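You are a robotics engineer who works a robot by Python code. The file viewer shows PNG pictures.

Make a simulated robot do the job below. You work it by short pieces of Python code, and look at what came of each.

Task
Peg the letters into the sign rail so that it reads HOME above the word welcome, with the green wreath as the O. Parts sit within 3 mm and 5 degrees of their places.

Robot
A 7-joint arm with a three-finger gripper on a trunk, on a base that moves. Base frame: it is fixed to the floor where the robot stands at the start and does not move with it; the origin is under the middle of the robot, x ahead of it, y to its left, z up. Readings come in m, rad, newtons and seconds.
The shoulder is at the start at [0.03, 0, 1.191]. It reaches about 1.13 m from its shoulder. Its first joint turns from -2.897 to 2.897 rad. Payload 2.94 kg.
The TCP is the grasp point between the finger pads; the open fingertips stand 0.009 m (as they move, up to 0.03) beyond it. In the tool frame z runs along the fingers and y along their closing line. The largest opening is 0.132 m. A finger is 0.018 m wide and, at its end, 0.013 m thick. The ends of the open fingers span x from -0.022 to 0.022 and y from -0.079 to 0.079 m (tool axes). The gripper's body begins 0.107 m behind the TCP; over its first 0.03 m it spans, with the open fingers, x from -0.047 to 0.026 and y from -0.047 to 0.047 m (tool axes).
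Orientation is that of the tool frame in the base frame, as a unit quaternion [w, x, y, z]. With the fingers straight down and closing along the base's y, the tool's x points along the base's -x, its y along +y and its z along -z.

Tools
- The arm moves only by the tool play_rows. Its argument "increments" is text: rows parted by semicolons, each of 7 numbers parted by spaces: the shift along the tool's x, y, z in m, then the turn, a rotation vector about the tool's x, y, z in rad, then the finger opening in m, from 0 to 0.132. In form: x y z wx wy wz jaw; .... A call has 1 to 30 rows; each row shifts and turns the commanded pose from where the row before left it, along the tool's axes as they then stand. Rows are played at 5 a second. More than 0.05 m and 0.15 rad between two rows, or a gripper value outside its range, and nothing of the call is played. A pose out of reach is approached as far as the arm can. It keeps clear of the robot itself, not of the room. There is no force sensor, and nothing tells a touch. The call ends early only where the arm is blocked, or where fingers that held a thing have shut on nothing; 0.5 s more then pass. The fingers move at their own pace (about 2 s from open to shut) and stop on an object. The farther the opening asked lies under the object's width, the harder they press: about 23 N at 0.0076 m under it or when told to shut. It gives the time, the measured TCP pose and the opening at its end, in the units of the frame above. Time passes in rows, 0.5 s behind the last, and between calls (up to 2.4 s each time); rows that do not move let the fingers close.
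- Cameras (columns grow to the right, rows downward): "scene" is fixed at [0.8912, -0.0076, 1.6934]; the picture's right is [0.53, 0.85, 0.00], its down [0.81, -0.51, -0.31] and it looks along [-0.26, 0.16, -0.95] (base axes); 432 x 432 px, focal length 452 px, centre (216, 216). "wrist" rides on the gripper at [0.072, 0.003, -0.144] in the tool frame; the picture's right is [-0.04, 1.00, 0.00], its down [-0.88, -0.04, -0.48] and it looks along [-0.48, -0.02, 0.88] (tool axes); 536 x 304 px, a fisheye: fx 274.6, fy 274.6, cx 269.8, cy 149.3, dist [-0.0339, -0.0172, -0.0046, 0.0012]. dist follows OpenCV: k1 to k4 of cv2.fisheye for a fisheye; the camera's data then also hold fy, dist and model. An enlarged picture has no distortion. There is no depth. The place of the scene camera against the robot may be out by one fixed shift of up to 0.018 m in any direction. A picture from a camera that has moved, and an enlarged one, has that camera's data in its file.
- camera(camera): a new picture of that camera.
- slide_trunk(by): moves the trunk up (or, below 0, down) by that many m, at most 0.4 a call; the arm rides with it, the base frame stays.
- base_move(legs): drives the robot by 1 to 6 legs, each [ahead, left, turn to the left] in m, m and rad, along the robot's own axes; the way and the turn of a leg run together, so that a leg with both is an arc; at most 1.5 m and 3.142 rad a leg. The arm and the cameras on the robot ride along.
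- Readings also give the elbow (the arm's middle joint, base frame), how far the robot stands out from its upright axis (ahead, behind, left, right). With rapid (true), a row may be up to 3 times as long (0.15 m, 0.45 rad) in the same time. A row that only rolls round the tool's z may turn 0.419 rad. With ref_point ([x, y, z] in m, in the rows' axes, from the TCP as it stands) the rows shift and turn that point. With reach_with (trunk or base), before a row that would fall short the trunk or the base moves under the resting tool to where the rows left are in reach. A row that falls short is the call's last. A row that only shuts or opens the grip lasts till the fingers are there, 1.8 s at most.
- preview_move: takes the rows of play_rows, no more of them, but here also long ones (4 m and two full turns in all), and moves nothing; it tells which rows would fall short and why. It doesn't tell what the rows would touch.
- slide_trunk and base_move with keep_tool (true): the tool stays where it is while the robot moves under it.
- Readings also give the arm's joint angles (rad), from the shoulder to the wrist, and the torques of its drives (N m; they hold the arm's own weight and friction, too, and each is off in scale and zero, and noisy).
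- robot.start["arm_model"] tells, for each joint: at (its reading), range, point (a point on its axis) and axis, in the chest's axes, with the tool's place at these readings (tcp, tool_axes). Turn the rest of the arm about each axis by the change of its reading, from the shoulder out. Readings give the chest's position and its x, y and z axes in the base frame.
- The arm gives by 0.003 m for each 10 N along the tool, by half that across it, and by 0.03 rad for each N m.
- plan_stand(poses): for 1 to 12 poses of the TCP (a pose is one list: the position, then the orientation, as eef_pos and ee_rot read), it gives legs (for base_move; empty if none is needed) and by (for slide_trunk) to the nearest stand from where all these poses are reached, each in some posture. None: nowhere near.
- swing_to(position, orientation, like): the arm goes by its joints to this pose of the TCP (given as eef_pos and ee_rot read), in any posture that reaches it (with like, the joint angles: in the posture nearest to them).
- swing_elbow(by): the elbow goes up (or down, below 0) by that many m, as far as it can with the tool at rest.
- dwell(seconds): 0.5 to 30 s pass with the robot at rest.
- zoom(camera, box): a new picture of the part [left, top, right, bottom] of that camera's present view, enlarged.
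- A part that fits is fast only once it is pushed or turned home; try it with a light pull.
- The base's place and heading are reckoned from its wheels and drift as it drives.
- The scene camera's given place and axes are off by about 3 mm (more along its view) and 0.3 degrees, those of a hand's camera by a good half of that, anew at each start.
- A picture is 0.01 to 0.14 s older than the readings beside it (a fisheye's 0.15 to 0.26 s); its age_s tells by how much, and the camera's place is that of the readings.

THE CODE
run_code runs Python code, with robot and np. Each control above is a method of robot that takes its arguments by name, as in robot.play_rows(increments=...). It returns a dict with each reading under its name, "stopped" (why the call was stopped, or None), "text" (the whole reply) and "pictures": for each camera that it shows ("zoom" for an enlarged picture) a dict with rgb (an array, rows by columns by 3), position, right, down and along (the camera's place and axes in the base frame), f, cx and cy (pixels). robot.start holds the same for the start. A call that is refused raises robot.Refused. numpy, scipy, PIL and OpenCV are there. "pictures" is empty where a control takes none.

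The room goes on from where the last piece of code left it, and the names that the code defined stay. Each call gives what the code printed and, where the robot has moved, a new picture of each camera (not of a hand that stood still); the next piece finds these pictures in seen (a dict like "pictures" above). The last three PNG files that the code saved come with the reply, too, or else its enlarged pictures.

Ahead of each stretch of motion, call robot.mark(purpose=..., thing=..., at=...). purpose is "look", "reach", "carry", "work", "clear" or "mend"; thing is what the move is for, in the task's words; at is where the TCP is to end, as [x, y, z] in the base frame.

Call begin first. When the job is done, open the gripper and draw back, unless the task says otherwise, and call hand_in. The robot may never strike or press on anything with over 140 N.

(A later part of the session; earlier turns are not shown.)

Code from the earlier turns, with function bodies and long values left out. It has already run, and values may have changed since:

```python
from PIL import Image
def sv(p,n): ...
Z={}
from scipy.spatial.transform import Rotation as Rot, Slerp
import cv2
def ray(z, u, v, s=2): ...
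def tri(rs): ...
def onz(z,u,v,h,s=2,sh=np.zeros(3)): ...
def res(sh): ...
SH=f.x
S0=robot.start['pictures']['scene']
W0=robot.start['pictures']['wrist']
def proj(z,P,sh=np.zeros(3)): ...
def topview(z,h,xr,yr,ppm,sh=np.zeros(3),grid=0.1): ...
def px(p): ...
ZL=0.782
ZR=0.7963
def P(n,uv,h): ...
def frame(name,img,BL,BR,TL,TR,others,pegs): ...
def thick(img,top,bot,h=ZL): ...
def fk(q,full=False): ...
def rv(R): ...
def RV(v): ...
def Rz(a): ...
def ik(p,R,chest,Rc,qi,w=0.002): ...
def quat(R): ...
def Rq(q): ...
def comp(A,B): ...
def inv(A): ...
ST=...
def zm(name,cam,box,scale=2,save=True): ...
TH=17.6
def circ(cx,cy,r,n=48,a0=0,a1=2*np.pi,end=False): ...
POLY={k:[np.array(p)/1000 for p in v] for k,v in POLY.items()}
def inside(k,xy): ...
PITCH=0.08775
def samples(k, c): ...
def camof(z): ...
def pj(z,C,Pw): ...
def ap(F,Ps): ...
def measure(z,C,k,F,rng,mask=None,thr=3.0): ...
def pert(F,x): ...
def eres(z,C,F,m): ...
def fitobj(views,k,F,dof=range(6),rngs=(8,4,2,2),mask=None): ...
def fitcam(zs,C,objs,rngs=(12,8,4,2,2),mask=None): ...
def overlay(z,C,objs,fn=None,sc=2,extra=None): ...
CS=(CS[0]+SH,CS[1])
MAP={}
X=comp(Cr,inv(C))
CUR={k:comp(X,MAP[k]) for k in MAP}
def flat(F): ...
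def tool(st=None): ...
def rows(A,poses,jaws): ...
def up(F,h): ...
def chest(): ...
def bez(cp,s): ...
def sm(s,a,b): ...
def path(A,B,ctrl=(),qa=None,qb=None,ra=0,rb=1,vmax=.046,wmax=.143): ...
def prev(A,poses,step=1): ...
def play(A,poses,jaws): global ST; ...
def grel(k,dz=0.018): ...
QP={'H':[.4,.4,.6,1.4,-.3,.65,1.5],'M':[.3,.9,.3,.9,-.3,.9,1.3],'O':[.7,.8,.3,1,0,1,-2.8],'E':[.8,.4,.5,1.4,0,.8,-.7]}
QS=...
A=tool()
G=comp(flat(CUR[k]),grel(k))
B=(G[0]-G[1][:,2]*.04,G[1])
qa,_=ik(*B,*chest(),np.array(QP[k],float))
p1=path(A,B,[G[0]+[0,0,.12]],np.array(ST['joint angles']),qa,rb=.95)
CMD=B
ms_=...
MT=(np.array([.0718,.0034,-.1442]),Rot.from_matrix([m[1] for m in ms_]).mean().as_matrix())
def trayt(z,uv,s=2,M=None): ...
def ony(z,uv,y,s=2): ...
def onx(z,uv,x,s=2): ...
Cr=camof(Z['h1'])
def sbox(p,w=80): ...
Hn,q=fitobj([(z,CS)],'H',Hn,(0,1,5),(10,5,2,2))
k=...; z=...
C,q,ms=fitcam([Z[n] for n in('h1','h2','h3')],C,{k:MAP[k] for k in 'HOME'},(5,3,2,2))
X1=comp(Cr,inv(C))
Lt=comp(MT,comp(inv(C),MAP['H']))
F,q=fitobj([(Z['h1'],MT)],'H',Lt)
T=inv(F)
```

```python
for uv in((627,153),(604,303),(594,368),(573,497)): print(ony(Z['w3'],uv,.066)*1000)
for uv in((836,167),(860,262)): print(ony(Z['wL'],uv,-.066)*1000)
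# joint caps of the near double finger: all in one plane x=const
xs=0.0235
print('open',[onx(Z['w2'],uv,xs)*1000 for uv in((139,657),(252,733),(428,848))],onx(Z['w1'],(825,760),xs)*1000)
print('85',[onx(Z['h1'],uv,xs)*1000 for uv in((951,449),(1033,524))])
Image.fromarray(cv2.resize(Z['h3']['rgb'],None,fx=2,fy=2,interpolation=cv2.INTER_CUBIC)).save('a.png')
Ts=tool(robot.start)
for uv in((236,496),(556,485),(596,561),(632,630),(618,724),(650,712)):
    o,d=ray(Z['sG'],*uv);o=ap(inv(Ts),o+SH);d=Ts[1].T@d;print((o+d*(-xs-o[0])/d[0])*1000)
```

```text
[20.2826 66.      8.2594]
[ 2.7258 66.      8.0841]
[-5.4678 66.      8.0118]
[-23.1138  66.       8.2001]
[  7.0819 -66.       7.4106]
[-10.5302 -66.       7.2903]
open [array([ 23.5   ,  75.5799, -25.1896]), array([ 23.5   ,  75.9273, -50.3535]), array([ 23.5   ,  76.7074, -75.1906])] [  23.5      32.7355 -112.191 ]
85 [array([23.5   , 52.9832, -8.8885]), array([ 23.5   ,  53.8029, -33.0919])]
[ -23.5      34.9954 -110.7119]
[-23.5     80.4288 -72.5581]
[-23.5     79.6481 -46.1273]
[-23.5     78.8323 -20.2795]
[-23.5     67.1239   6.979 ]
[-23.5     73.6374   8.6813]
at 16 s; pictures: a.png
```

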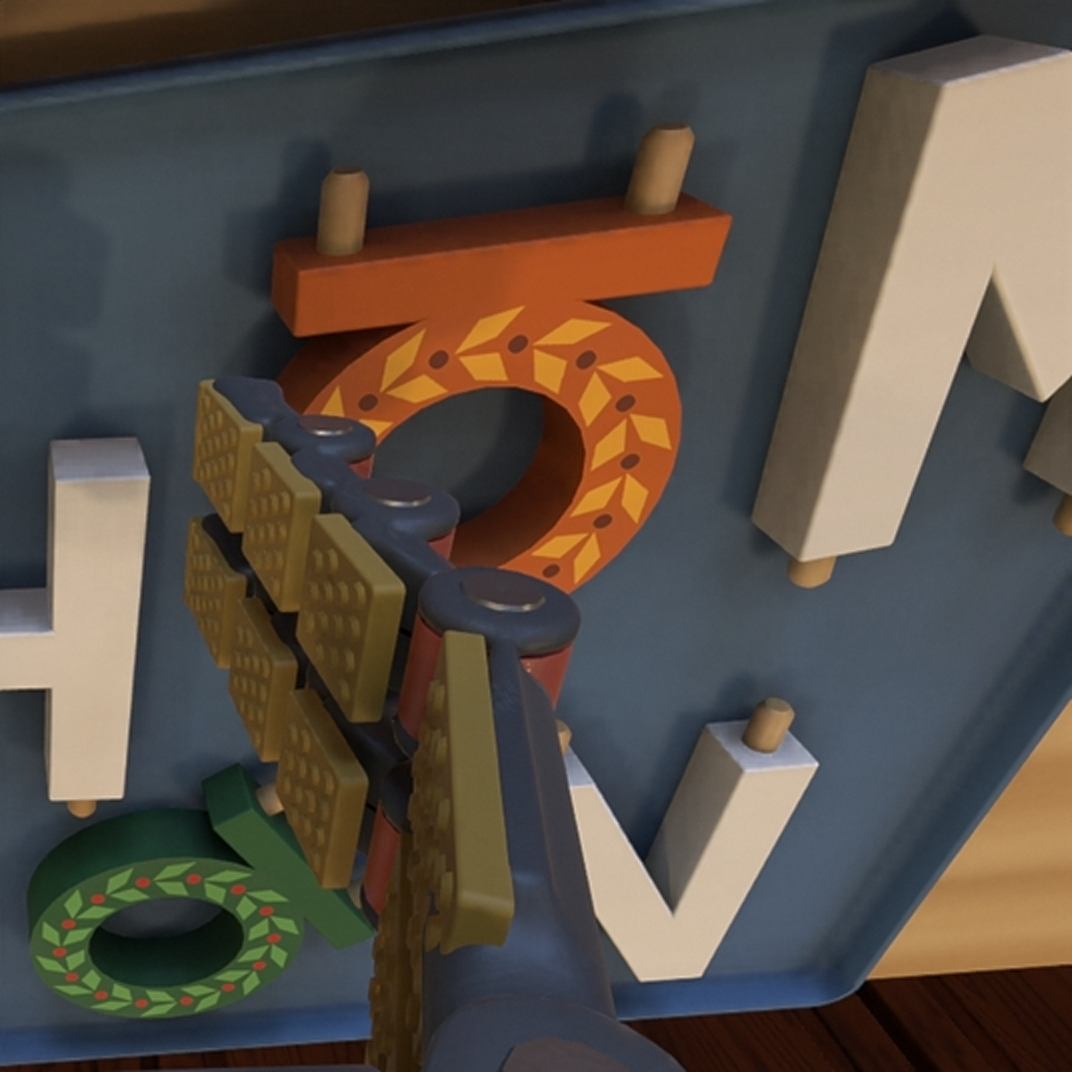

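```python
MT=(np.array([.0732,.0036,-.1436]),MT[1])
Lt=comp(MT,comp(inv(C),MAP['H']))
g=grel('H',.0236);g=(g[0]+[0,.006,0],g[1])
B=comp(CMD,comp(Lt,g));print(B[0])
p=path(CMD,B,[B[0]+[0,0,.028]],vmax=.022)
robot.mark(purpose='reach',thing='letter H',at=B[0].tolist())
play(CMD,p+[B],[.085]*len(p)+[.066]);CMD=B
zm('h4','wrist',[150,40,390,280])
F,q=fitobj([(Z['h4'],MT)],'H',inv(g),rngs=(12,6,3,2));T=inv(F);print(q,'tool in letter',T[0]*1000,g[0]*1000,rv(g[1].T@T[1]))
overlay(Z['h4'],MT,{'H':F},'h4.png');
```

```text
[0.6927 0.3033 0.7946]
time: 17.8
eef_pos: [0.693, 0.3019, 0.7966]
ee_rot: [0.011, 0.985, 0.153, -0.074]
opening: 0.076
joint angles: [0.372, 0.525, 0.468, 1.405, -0.216, 0.682, 1.285]
joint torques: [-0.48, -40.95, -31.51, -8.23, -0.41, -0.01, -0.03]
elbow: [0.7715, 0.6292, 1.3417]
joints allow a turn about the tool's z of: [1.745, -4.189]
trunk travel left (down, up): [-0.124, 0.416]
robot x, y, heading: [0.8115, 0.9783, -1.338]
stands out: [0.687, 0.28, 0.29, 0.301]
chest position: [0.8127, 0.9709, 1.0601]
chest axes: [[0.229, -0.9734, -0.0053], [0.9734, 0.229, 0.0009], [0.0003, -0.0054, 1.0]]
(188, 0.26) tool in letter [-0.0387 69.3222 24.8607] [ 0.     69.5267 23.335 ] [-0.0001  0.0036  0.0079]
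at 18 s; pictures: scene, wrist, h4.png
```

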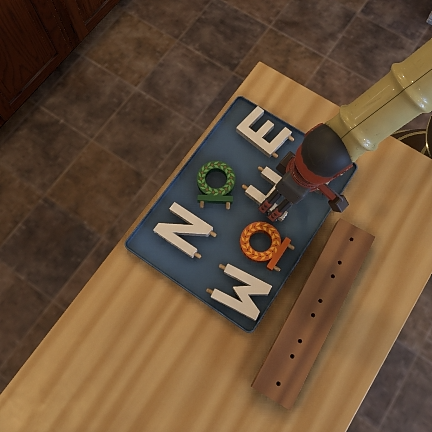

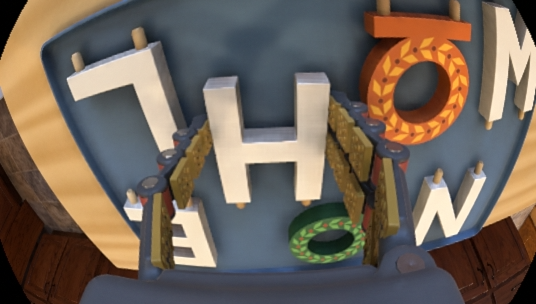

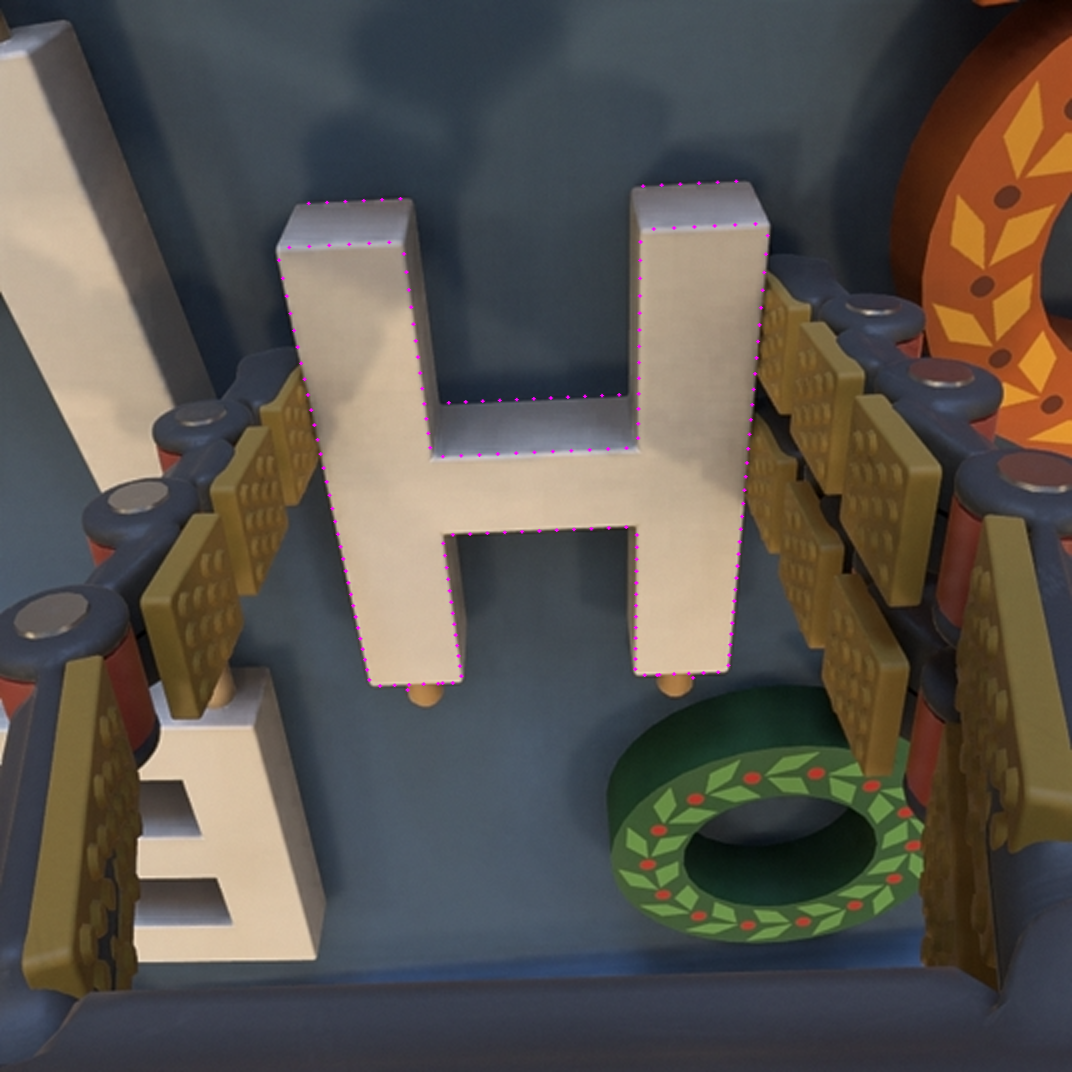

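```python
LT=F
XO=(np.array([.004,.007,-.001]),np.eye(3))  # map -> robot frame
def slot(k): return pert(MAP['rail'],np.array([('HOME'.index(k)-1.5)*PITCH,0,0,0,0,0]))
COR=np.array([[x,y,z] for x in(-.04,.04) for y in(-.0145,.099) for z in(-.009,.009)])
def carry(k,h=.025,lift=.2,go=True,hb=.14):
    B=comp(up(comp(XO,slot(k)),h),inv(LT));qb,e=ik(*B,*chest(),np.array(QS[k],float))
    p=path(CMD,B,[CMD[0]+[0,0,lift],B[0]+[0,0,hb-h]],np.array(ST['joint angles']),qb,.06,.95)
    return B,p
B,p=carry('H')
low=[ap(comp(T,LT),COR)[:,2].min() for T in p];print(np.round(low,3));t=prev(CMD,p);print(t)
if 'every row' in t and min(low[2:])>0.80:
    robot.mark(purpose='carry',thing='letter H',at=(B[0]-[0,0,.025]).tolist())
    play(CMD,p,.066);CMD=B;print(B[0],np.round(quat(B[1]),3))
    zm('h5','wrist',[150,50,390,290]);zm('h6','wrist',[215,165,335,285]);zm('hs5','scene',[245,335,335,425])
```

```text
[0.778 0.813 0.842 0.856 0.867 0.875 0.881 0.887 0.891 0.892 0.891 0.89  0.888 0.886 0.883 0.88  0.876 0.873 0.869 0.866 0.863 0.86  0.858 0.855 0.851 0.841
 0.821 0.806]
every row is in reach
time: 24.6
eef_pos: [1.0018, 0.1205, 0.8912]
ee_rot: [-0.634, -0.176, 0.736, -0.16]
opening: 0.076
joint angles: [-0.305, 1.276, 0.112, 0.759, -1.419, 1.534, -0.976]
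joint torques: [-0.4, -55.74, -35.13, -9.49, -2.19, 1.31, -0.14]
elbow: [1.046, 0.568, 1.1248]
joints allow a turn about the tool's z of: [4.189, -1.92]
trunk travel left (down, up): [-0.124, 0.416]
robot x, y, heading: [0.8115, 0.9783, -1.338]
stands out: [0.932, 0.28, 0.296, 0.271]
chest position: [0.8173, 0.9687, 1.0602]
chest axes: [[0.229, -0.9734, -0.0072], [0.9734, 0.229, -0.0026], [0.0042, -0.0064, 1.0]]
[1.0026 0.1207 0.8896] [-0.634 -0.178  0.736 -0.159]
at 25 s; pictures: scene, wrist, h5.png, h6.png, hs5.png
```

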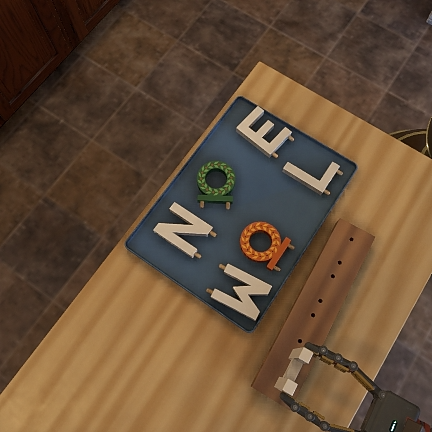

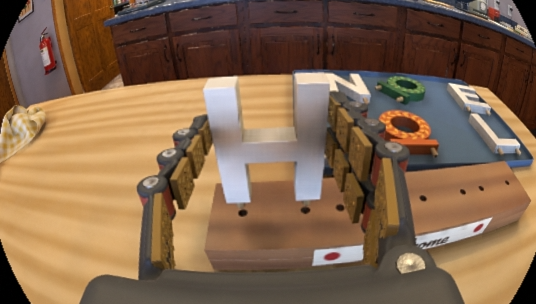

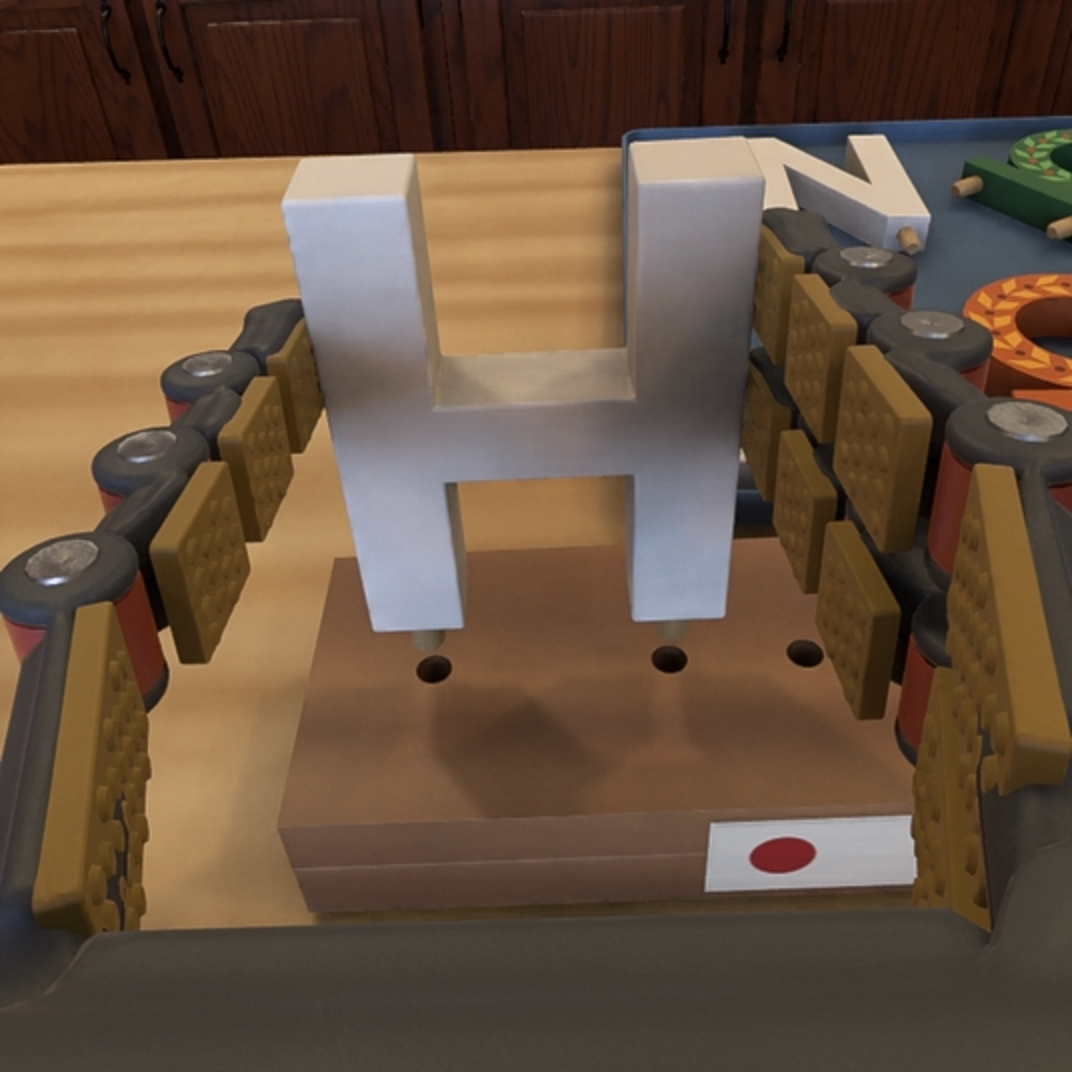

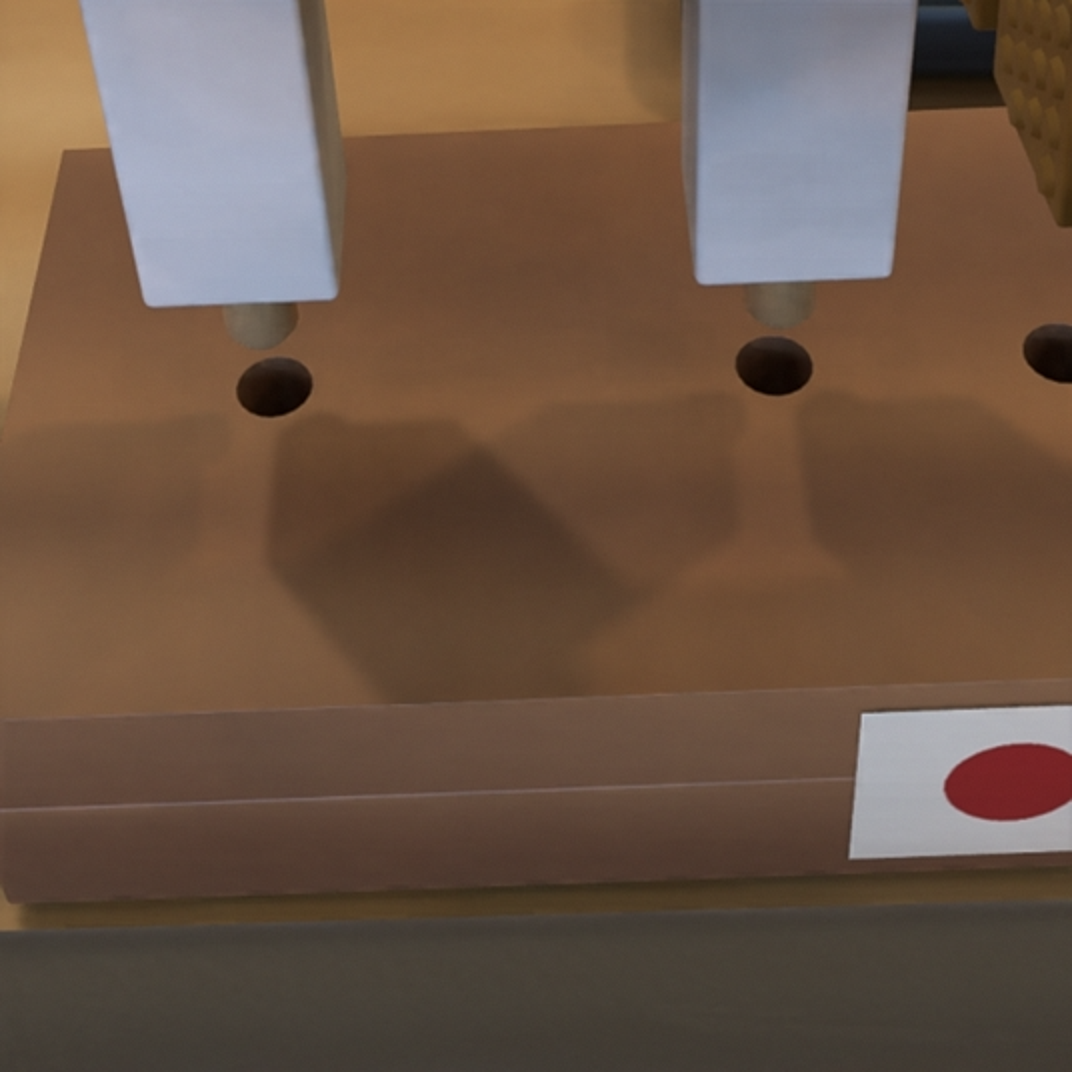

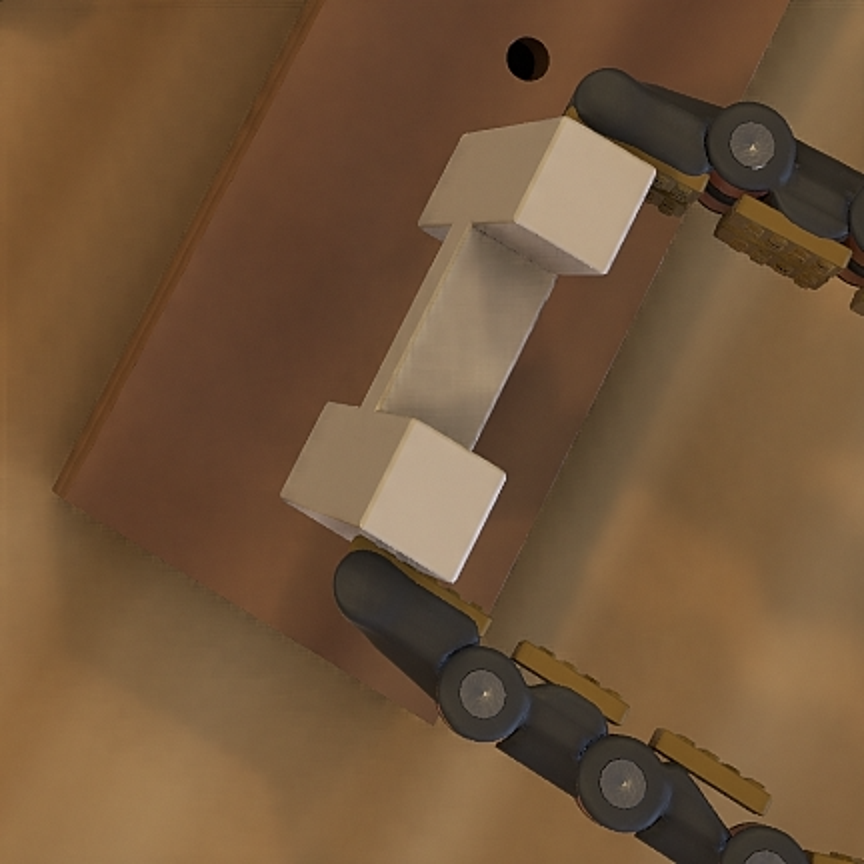

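```python
_samples=samples
def samples(k,c):
    Ps,Ts=_samples(k,c)
    if k=='rail': return Ps,Ts
    h=TH/2000;Q=[]
    for p in POLY[k]:
        for a,b,d in zip(np.roll(p,1,0),p,np.roll(p,-1,0)):
            u=(b-a)/np.linalg.norm(b-a);v=(d-b)/np.linalg.norm(d-b)
            if u[0]*v[1]-u[1]*v[0]>.5: Q+=[[*b,s] for s in np.linspace(-h+.002,h-.002,5)]
    Q=np.array(Q);d=c-Q;d/=np.linalg.norm(d,axis=1)[:,None];occ=np.zeros(len(Q),bool)
    for s in np.arange(0.001,0.11,0.002):
        q=Q+s*d;occ|=(np.abs(q[:,2])<h)&inside(k,q[:,:2])
    Q=Q[~occ];return np.vstack([Ps,Q]),np.vstack([Ts,np.tile([0,0,1.],(len(Q),1))])
def occl(k,F,C,Pw):
    c=ap(inv(F),C[0]);Q=ap(inv(F),Pw);d=c-Q;d/=np.linalg.norm(d,axis=1)[:,None];occ=np.zeros(len(Q),bool)
    for s in np.arange(0.002,0.15,0.002):
        q=Q+s*d;m=(np.abs(q[:,2])<TH/2000)&(np.abs(q[:,0])<.043)&~occ
        if m.any(): occ[m]=inside(k,q[m,:2])
    return occ
def mkmask(Tm,objs,w):
    def mask(z,C,Pw):
        c=ap(inv(Tm),C[0]);Q=ap(inv(Tm),Pw);d=c-Q;L=np.linalg.norm(d,axis=1);d/=L[:,None];occ=np.zeros(len(Q),bool)
        for s in np.arange(0.0,0.5,0.002):
            q=Q+s*d;ay=np.abs(q[:,1]);y0=np.where(q[:,2]>-.055,w/2,w/2+(.024-w/2)*(-.055-q[:,2])/.056)
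            occ|=(s<L)&(((np.abs(q[:,0])<np.where(q[:,1]>0,.024,.011))&(ay>y0-.002)&(ay<y0+np.where(q[:,2]>.003,.015,.025))&(q[:,2]<.03)&(q[:,2]>-.125))|((q[:,2]<-.106)&(q[:,2]>-.3)&(ay<.05)&(q[:,0]<.027)&(q[:,0]>-.048)))
        for k,F in objs.items():
            if k!='rail': occ|=occl(k,F,C,Pw)
        return ~occ
    return mask
def align(k,show=True,rngs=(8,4,2,2)):
    global LT
    Tm=comp(inv(XO),tool());C=comp(Tm,MT);F=comp(Tm,LT)
    wc=dict(W0);wc.update(position=C[0],right=C[1][:,0],down=C[1][:,1],along=C[1][:,2])
    def wb(p,w):
        u=proj(wc,p)[0];u=[np.clip(u[0],w/2,536-w/2),np.clip(u[1],w/2,304-w/2)];return [round(u[0]-w/2),round(u[1]-w/2),round(u[0]-w/2)+w,round(u[1]-w/2)+w]
    zs=[zm('v1','wrist',wb(ap(F,np.array([0,.05,0])),190),save=False),zm('v2','wrist',wb(ap(F,np.array([0,-.012,0])),110),save=False),zm('v3','wrist',[350,110,510,270],save=False),zm('v4','wrist',[120,10,420,300],save=False)]
    s=zm('vs','scene',sbox(ap(F,np.array([0,.04,0]))),save=False)
    for rg in rngs:
        objs=dict(MAP);objs[k]=F;mk=mkmask(comp(C,inv(MT)),objs,ST['opening'])
        Lc=comp(inv(C),F)
        C,q1,_=fitcam(zs,C,{n:objs[n] for n in objs if n!=k},(rg,),mk);F=comp(C,Lc)
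        objs[k]=F;mk=mkmask(comp(C,inv(MT)),objs,ST['opening'])
        mk2=lambda z,C_,Pw:mk(z,C_,Pw)&(Pw[:,2]>ZR+.001)
        F,q2=fitobj([(z,C) for z in zs[:2]],k,F,rngs=(rg,),mask=mk2)
    e=comp(inv(slot(k)),F);print('wrist: letter in slot',e[0]*1000,np.degrees(rv(e[1])).round(2),q1,q2)
    Fs,q3=fitobj([(s,CS)],k,F,(0,2,4),(4,2),mk2);e=comp(inv(slot(k)),Fs);print('scene:',e[0]*1000,np.degrees(rv(e[1])).round(2),q3)
    Fj,q3=fitobj([(s,CS)]+[(z,C) for z in zs[:2]],k,F,rngs=(3,2),mask=mk2);e=comp(inv(slot(k)),Fj);print('joint:',e[0]*1000,np.degrees(rv(e[1])).round(2),q3)
    Fr,q4=fitobj([(s,CS)],'rail',MAP['rail'],(0,2),(4,2),mk);print('rail shift',(Fr[0]-MAP['rail'][0])*1000,q4)
    Tm=comp(C,inv(MT));Ln=comp(inv(Tm),F);d=comp(inv(LT),Ln);print('slip',d[0]*1000,np.degrees(rv(d[1])).round(2),' read-map',(tool()[0]-Tm[0])*1000,'cmd-map',(CMD[0]-Tm[0])*1000);LT=Ln
    objs[k]=F
    if show: Image.fromarray(np.hstack([overlay(zs[0],C,objs,sc=1),overlay(zs[1],C,objs,sc=1),cv2.resize(overlay(s,CS,objs,sc=1),(536,536))])).save('a.png')
    return Tm,F,Fj
Tm,F,Fj=align('H')
```

```text
wrist: letter in slot [ 0.1473 24.8545  1.3881] [-0.02  0.   -0.25] (998, 0.23) (264, 0.31)
scene: [ 0.7445 24.8519  1.5178] [-0.02  0.14 -0.25] (195, 0.38)
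joint: [ 0.1687 24.8007  1.0426] [ 0.3  -0.23 -0.39] (460, 0.64)
rail shift [-0.037  -0.0434  0.    ] (56, 0.33)
slip [-0.0786  0.045  -0.0578] [-0.19  0.03 -0.04]  read-map [1.9091 5.5803 0.8429] cmd-map [ 2.7586  5.8127 -0.735 ]
at 25 s; pictures: a.png
```

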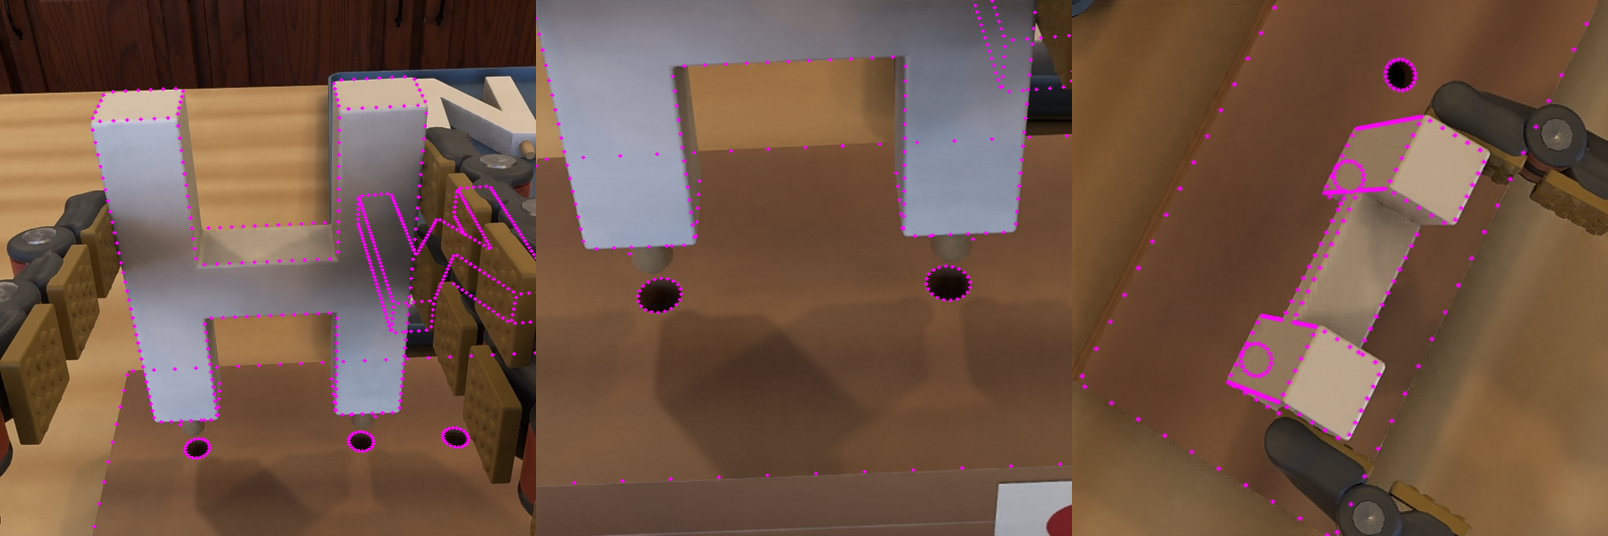

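```python
def goal_for(k,Tm,F,h):
    # commanded tool pose that brings letter F to height h over its slot
    return comp(CMD,comp(inv(Tm),comp(up(slot(k),h),comp(inv(F),Tm))))
F_=pert(F,np.array([.0001,0,-.0001,0,0,0]))
p=[goal_for('H',Tm,F_,h) for h in(.020,.0165,.014,.0115)]
play(CMD,p,.066);CMD=p[-1]
XO=(np.array([.0022,.0058,.0005]),np.eye(3))
Tm,F,Fj=align('H')
```

```text
time: 25.6
eef_pos: [1.0023, 0.1194, 0.8789]
ee_rot: [-0.636, -0.178, 0.734, -0.158]
opening: 0.076
joint angles: [-0.304, 1.306, 0.106, 0.735, -1.422, 1.536, -0.981]
joint torques: [-0.08, -54.07, -34.56, -9.02, -1.96, 1.15, -0.18]
elbow: [1.0448, 0.565, 1.1107]
joints allow a turn about the tool's z of: [4.189, -1.92]
trunk travel left (down, up): [-0.124, 0.416]
robot x, y, heading: [0.8115, 0.9783, -1.338]
stands out: [0.933, 0.28, 0.296, 0.271]
chest position: [0.8174, 0.969, 1.0602]
chest axes: [[0.2291, -0.9734, -0.007], [0.9734, 0.2291, -0.0028], [0.0043, -0.0062, 1.0]]
wrist: letter in slot [ 0.6062 13.7991 -0.5826] [ 0.27 -0.02  0.23] (950, 0.25) (259, 0.37)
scene: [ 0.3864 13.796  -0.1306] [ 0.27 -0.04  0.23] (134, 0.53)
joint: [ 0.5966 13.7844 -0.6516] [ 0.6  -0.    0.27] (436, 0.44)
rail shift [-0.0049 -0.0062  0.    ] (50, 0.25)
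slip [-0.0092 -0.0397 -0.0347] [ 0.05  0.01 -0.01]  read-map [ 3.7956  5.369  -0.3332] cmd-map [ 3.3004  5.6878 -2.9815]
at 26 s; pictures: scene, wrist, a.png
```

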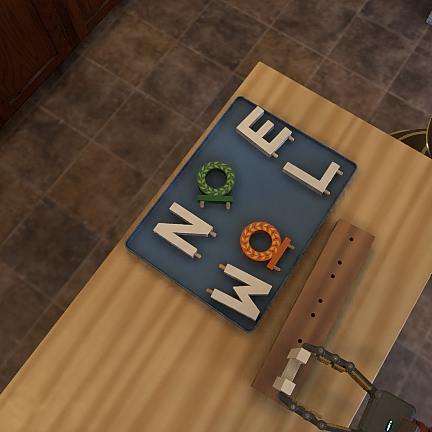

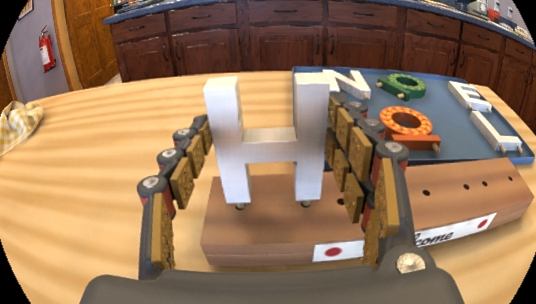

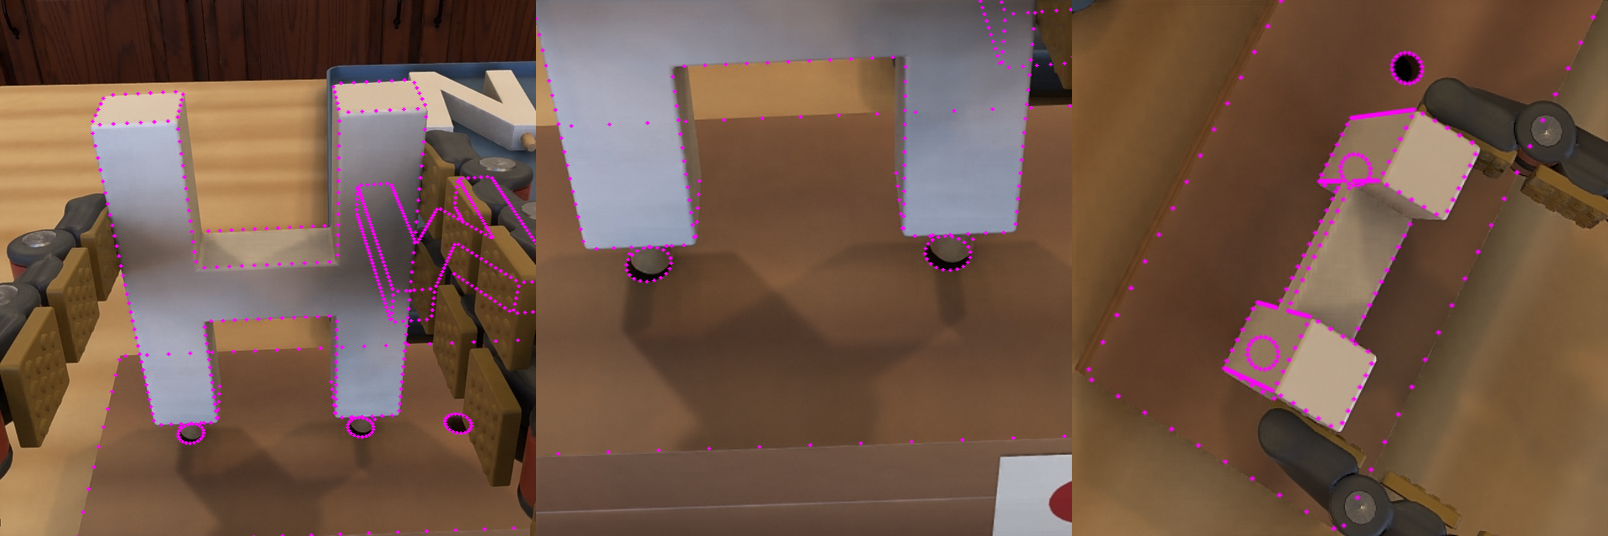

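```python
RSn=MAP['rail'][1]
def mv(v): return (CMD[0]+RSn@(np.array(v)/1000),CMD[1])
robot.mark(purpose='work',thing='letter H',at=mv([0,-14,0])[0].tolist())
p=[mv([-.4,-d,.3]) for d in(1,3,5,7,9)]
play(CMD,p,.066);CMD=p[-1]
XO=(np.array([.003,.0056,.0003]),np.eye(3))
Tm,F,Fj=align('H')
```

```text
time: 26.9
eef_pos: [1.0031, 0.1195, 0.8675]
ee_rot: [-0.636, -0.179, 0.733, -0.158]
opening: 0.076
joint angles: [-0.305, 1.326, 0.105, 0.721, -1.424, 1.538, -0.976]
joint torques: [-0.69, -54.6, -36.32, -9.96, -2.08, 1.47, -0.15]
elbow: [1.0442, 0.566, 1.1057]
joints allow a turn about the tool's z of: [4.189, -1.92]
trunk travel left (down, up): [-0.124, 0.416]
robot x, y, heading: [0.8115, 0.9783, -1.338]
stands out: [0.933, 0.28, 0.296, 0.271]
chest position: [0.8173, 0.9686, 1.0602]
chest axes: [[0.2289, -0.9734, -0.0073], [0.9734, 0.229, -0.0026], [0.0042, -0.0065, 1.0]]
wrist: letter in slot [-0.1409  3.6385 -0.3859] [ 0.06 -0.02  0.23] (835, 0.26) (262, 0.35)
scene: [0.2478 3.6392 0.3703] [ 0.07 -0.17  0.23] (89, 0.45)
joint: [-0.1554  3.8476 -0.3199] [0.58 0.01 0.09] (402, 0.43)
rail shift [ 0.0105 -0.0035  0.    ] (45, 0.23)
slip [ 0.0076 -0.083   0.0807] [-0.16 -0.01  0.02]  read-map [ 4.2035  6.0979 -1.6784] cmd-map [ 3.3597  6.1015 -1.9266]
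at 27 s; pictures: scene, wrist, a.png
```

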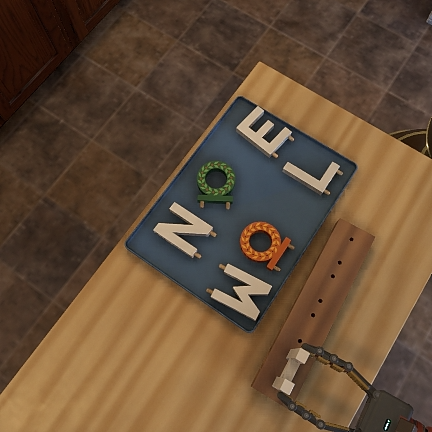

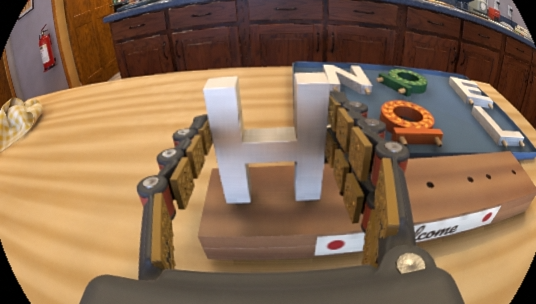

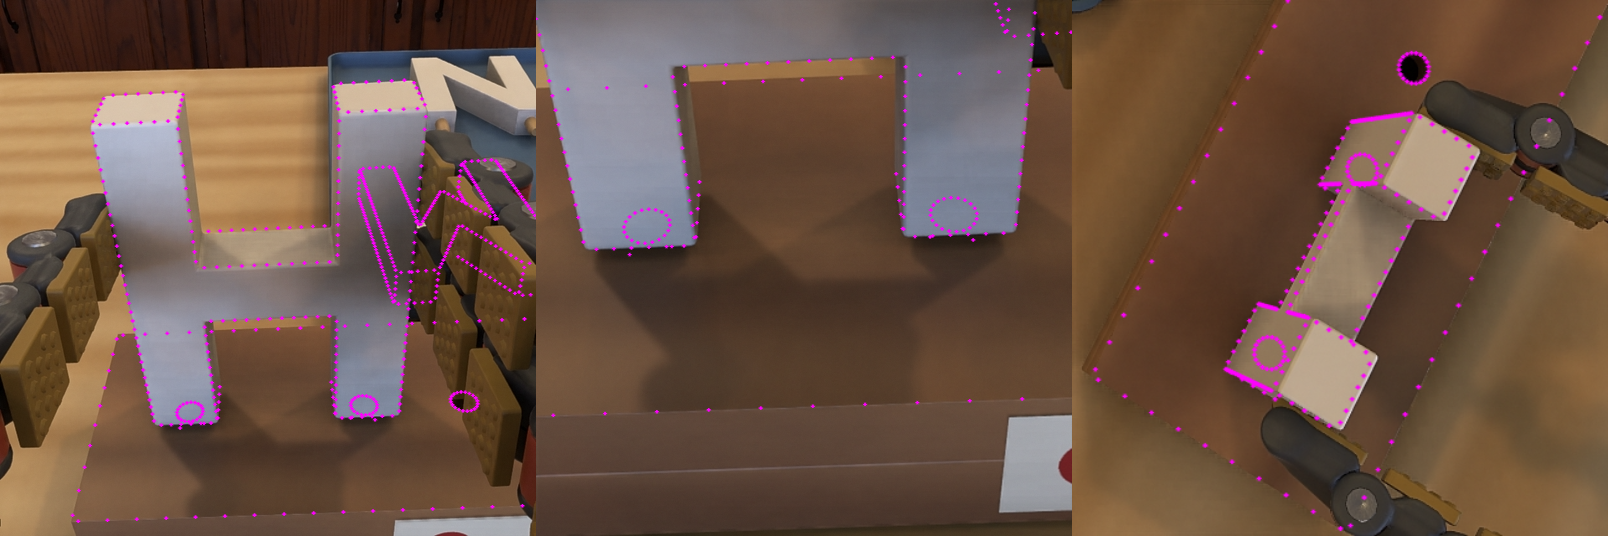

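```python
def force(st,st0):
    p,R,pts,axs=fk(np.array(st['joint angles']),True);J=np.cross(axs,p+R[:,2]*.022-pts)
    dt=np.array(st['joint torques'])-np.array(st0['joint torques']);w=1/np.array([.6,1,.8,.5,.15,.15,.1])
    return RSn.T@chest()[1]@np.linalg.lstsq(J*w[:,None],-dt*w,rcond=None)[0]
ST0=ST
p=[mv([0,-d,0]) for d in(2,4,5.5,7,7)]
play(CMD,p,.066);CMD=p[-1];print('force on tool (right, up, front)',force(ST,ST0))
Tm,F,Fj=align('H')
```

```text
time: 27.9
eef_pos: [1.0032, 0.12, 0.8661]
ee_rot: [-0.637, -0.176, 0.733, -0.158]
opening: 0.076
joint angles: [-0.304, 1.346, 0.098, 0.702, -1.424, 1.539, -0.983]
joint torques: [-0.71, -46.09, -28.58, -7.38, -0.45, -0.33, -0.21]
elbow: [1.0504, 0.5624, 1.0994]
joints allow a turn about the tool's z of: [4.189, -1.92]
trunk travel left (down, up): [-0.124, 0.416]
robot x, y, heading: [0.8115, 0.9783, -1.338]
stands out: [0.933, 0.28, 0.296, 0.271]
chest position: [0.8174, 0.9722, 1.0606]
chest axes: [[0.229, -0.9734, -0.0054], [0.9734, 0.229, -0.0026], [0.0038, -0.0047, 1.0]]
force on tool (right, up, front) [1.8577 9.2272 0.8507]
wrist: letter in slot [-0.1     0.1729 -0.1756] [0.88 0.02 0.02] (823, 0.25) (214, 0.32)
scene: [-0.0931  0.1738 -0.2393] [ 0.88 -0.05  0.02] (184, 0.3)
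joint: [-0.1376  0.1294 -0.1456] [ 0.79 -0.02 -0.04] (399, 0.25)
rail shift [0.0064 0.003  0.    ] (46, 0.27)
slip [ 0.0525 -0.394   0.1308] [ 0.61  0.11 -0.01]  read-map [4.1136 6.2676 0.0803] cmd-map [ 3.1698  5.7713 -5.7679]
at 28 s; pictures: scene, wrist, a.png
```

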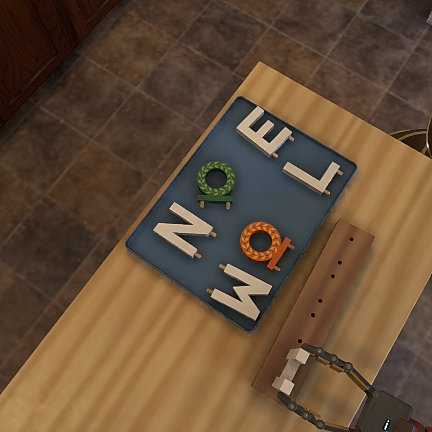

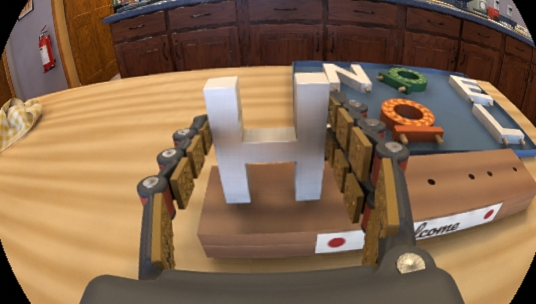

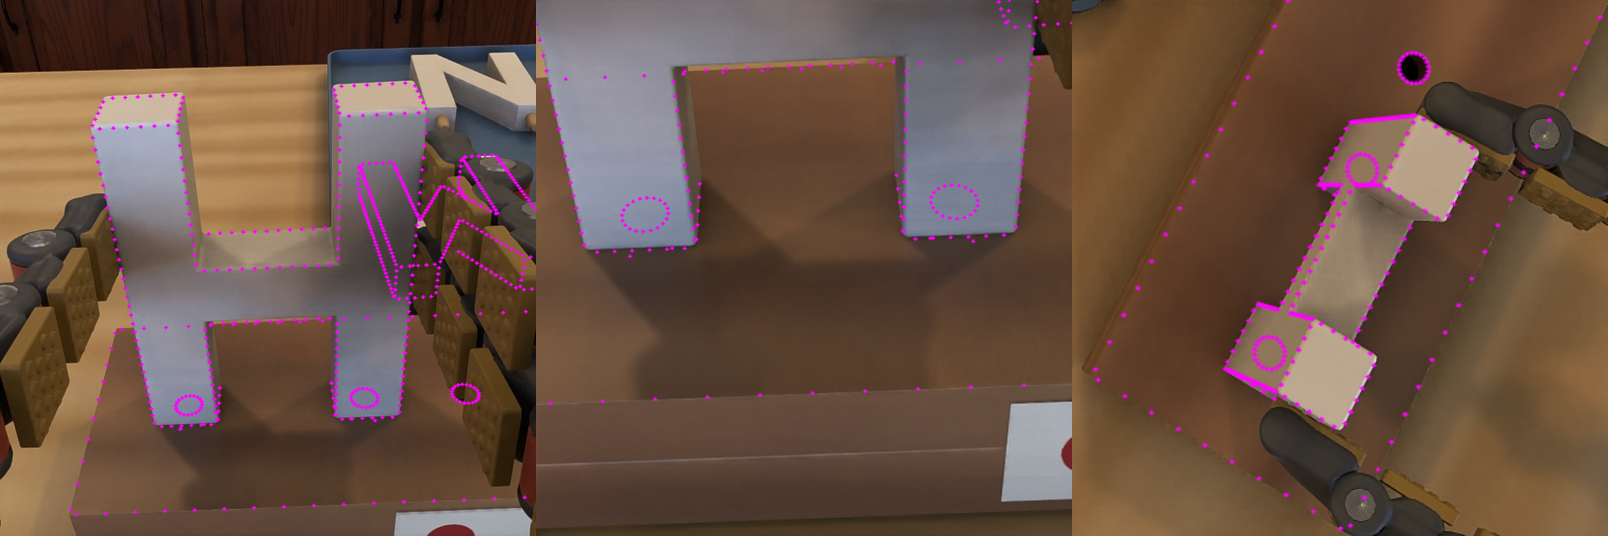

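```python
CP=CMD
p=[mv([0,d,0]) for d in(2,4,5.5,5.5)]
play(CMD,p,.066);CMD=p[-1];print('force on tool (right, up, front)',force(ST,ST0))
Tm,F,Fj=align('H')
```

```text
time: 28.8
eef_pos: [1.0027, 0.1189, 0.8672]
ee_rot: [-0.635, -0.179, 0.736, -0.156]
opening: 0.076
joint angles: [-0.304, 1.333, 0.101, 0.712, -1.421, 1.536, -0.983]
joint torques: [-0.31, -54.08, -33.6, -9.07, -1.93, 0.97, -0.16]
elbow: [1.0454, 0.5626, 1.1032]
joints allow a turn about the tool's z of: [4.189, -1.92]
trunk travel left (down, up): [-0.124, 0.416]
robot x, y, heading: [0.8115, 0.9783, -1.338]
stands out: [0.933, 0.28, 0.296, 0.271]
chest position: [0.8163, 0.9698, 1.0595]
chest axes: [[0.229, -0.9734, -0.0069], [0.9734, 0.229, -0.0027], [0.0042, -0.0061, 1.0]]
force on tool (right, up, front) [0.9367 1.9424 0.9025]
wrist: letter in slot [-0.2187  0.33   -0.1596] [ 0.54 -0.16  0.3 ] (821, 0.25) (214, 0.32)
scene: [-0.2166  0.3317 -0.334 ] [ 0.54 -0.06  0.3 ] (182, 0.35)
joint: [-0.2581  0.2099 -0.1687] [ 0.4  -0.04  0.24] (397, 0.29)
rail shift [0.0125 0.0048 0.    ] (46, 0.23)
slip [0.0002 0.0554 0.0533] [-0.05 -0.2   0.01]  read-map [3.7516 5.7381 0.9529] cmd-map [ 3.3077  6.3417 -0.4953]
at 29 s; pictures: scene, wrist, a.png
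```

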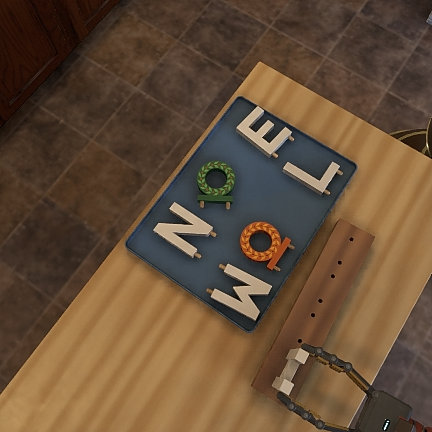

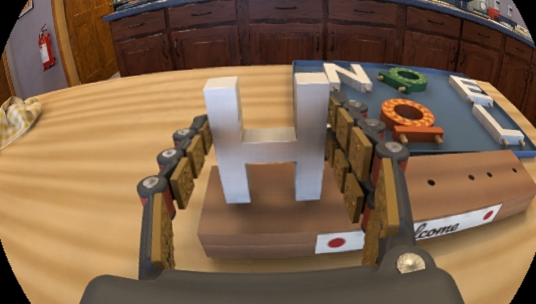

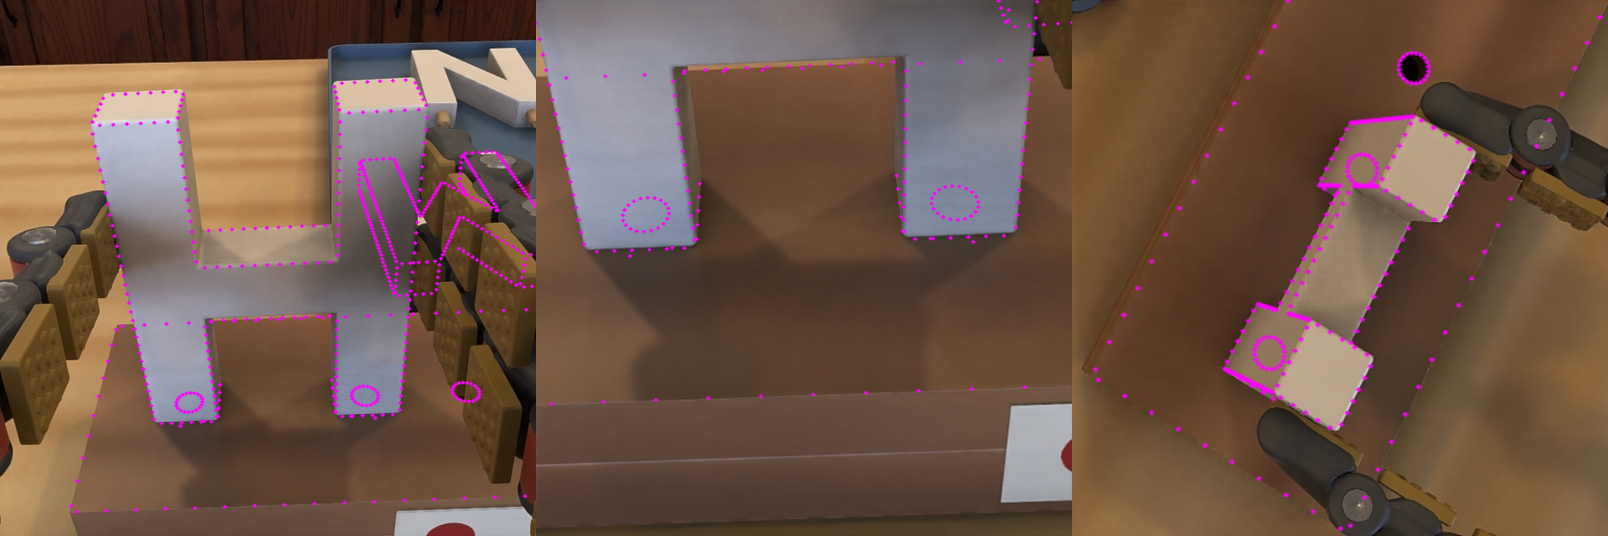

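```python
p=[mv([0,d,0]) for d in(1,2,2)]
play(CMD,p,.066);CMD=p[-1];print('force on tool (right, up, front)',force(ST,ST0))
Tm,F,Fj=align('H')
```

```text
time: 29.5
eef_pos: [1.0028, 0.1179, 0.868]
ee_rot: [-0.635, -0.18, 0.735, -0.156]
opening: 0.076
joint angles: [-0.304, 1.325, 0.105, 0.721, -1.419, 1.534, -0.981]
joint torques: [-0.28, -56.03, -35.5, -9.69, -2.26, 1.37, -0.09]
elbow: [1.0452, 0.5644, 1.105]
joints allow a turn about the tool's z of: [4.189, -1.92]
trunk travel left (down, up): [-0.124, 0.416]
robot x, y, heading: [0.8115, 0.9783, -1.338]
stands out: [0.933, 0.28, 0.296, 0.271]
chest position: [0.8164, 0.9694, 1.0595]
chest axes: [[0.229, -0.9734, -0.0073], [0.9734, 0.229, -0.0027], [0.0043, -0.0065, 1.0]]
force on tool (right, up, front) [ 0.4975 -0.098   0.7085]
wrist: letter in slot [ 0.1665  1.5959 -0.4271] [-0.12 -0.05  0.34] (817, 0.25) (265, 0.35)
scene: [0.3835 1.5987 0.316 ] [-0.12  0.28  0.34] (84, 0.32)
joint: [ 0.1407  1.7756 -0.3418] [0.36 0.01 0.22] (402, 0.42)
rail shift [0.0125 0.0005 0.    ] (45, 0.25)
slip [-0.0532  0.3932 -0.1534] [-0.55  0.07  0.01]  read-map [4.2653 4.483  0.8342] cmd-map [3.7214 6.0866 0.586 ]
at 30 s; pictures: scene, wrist, a.png
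```

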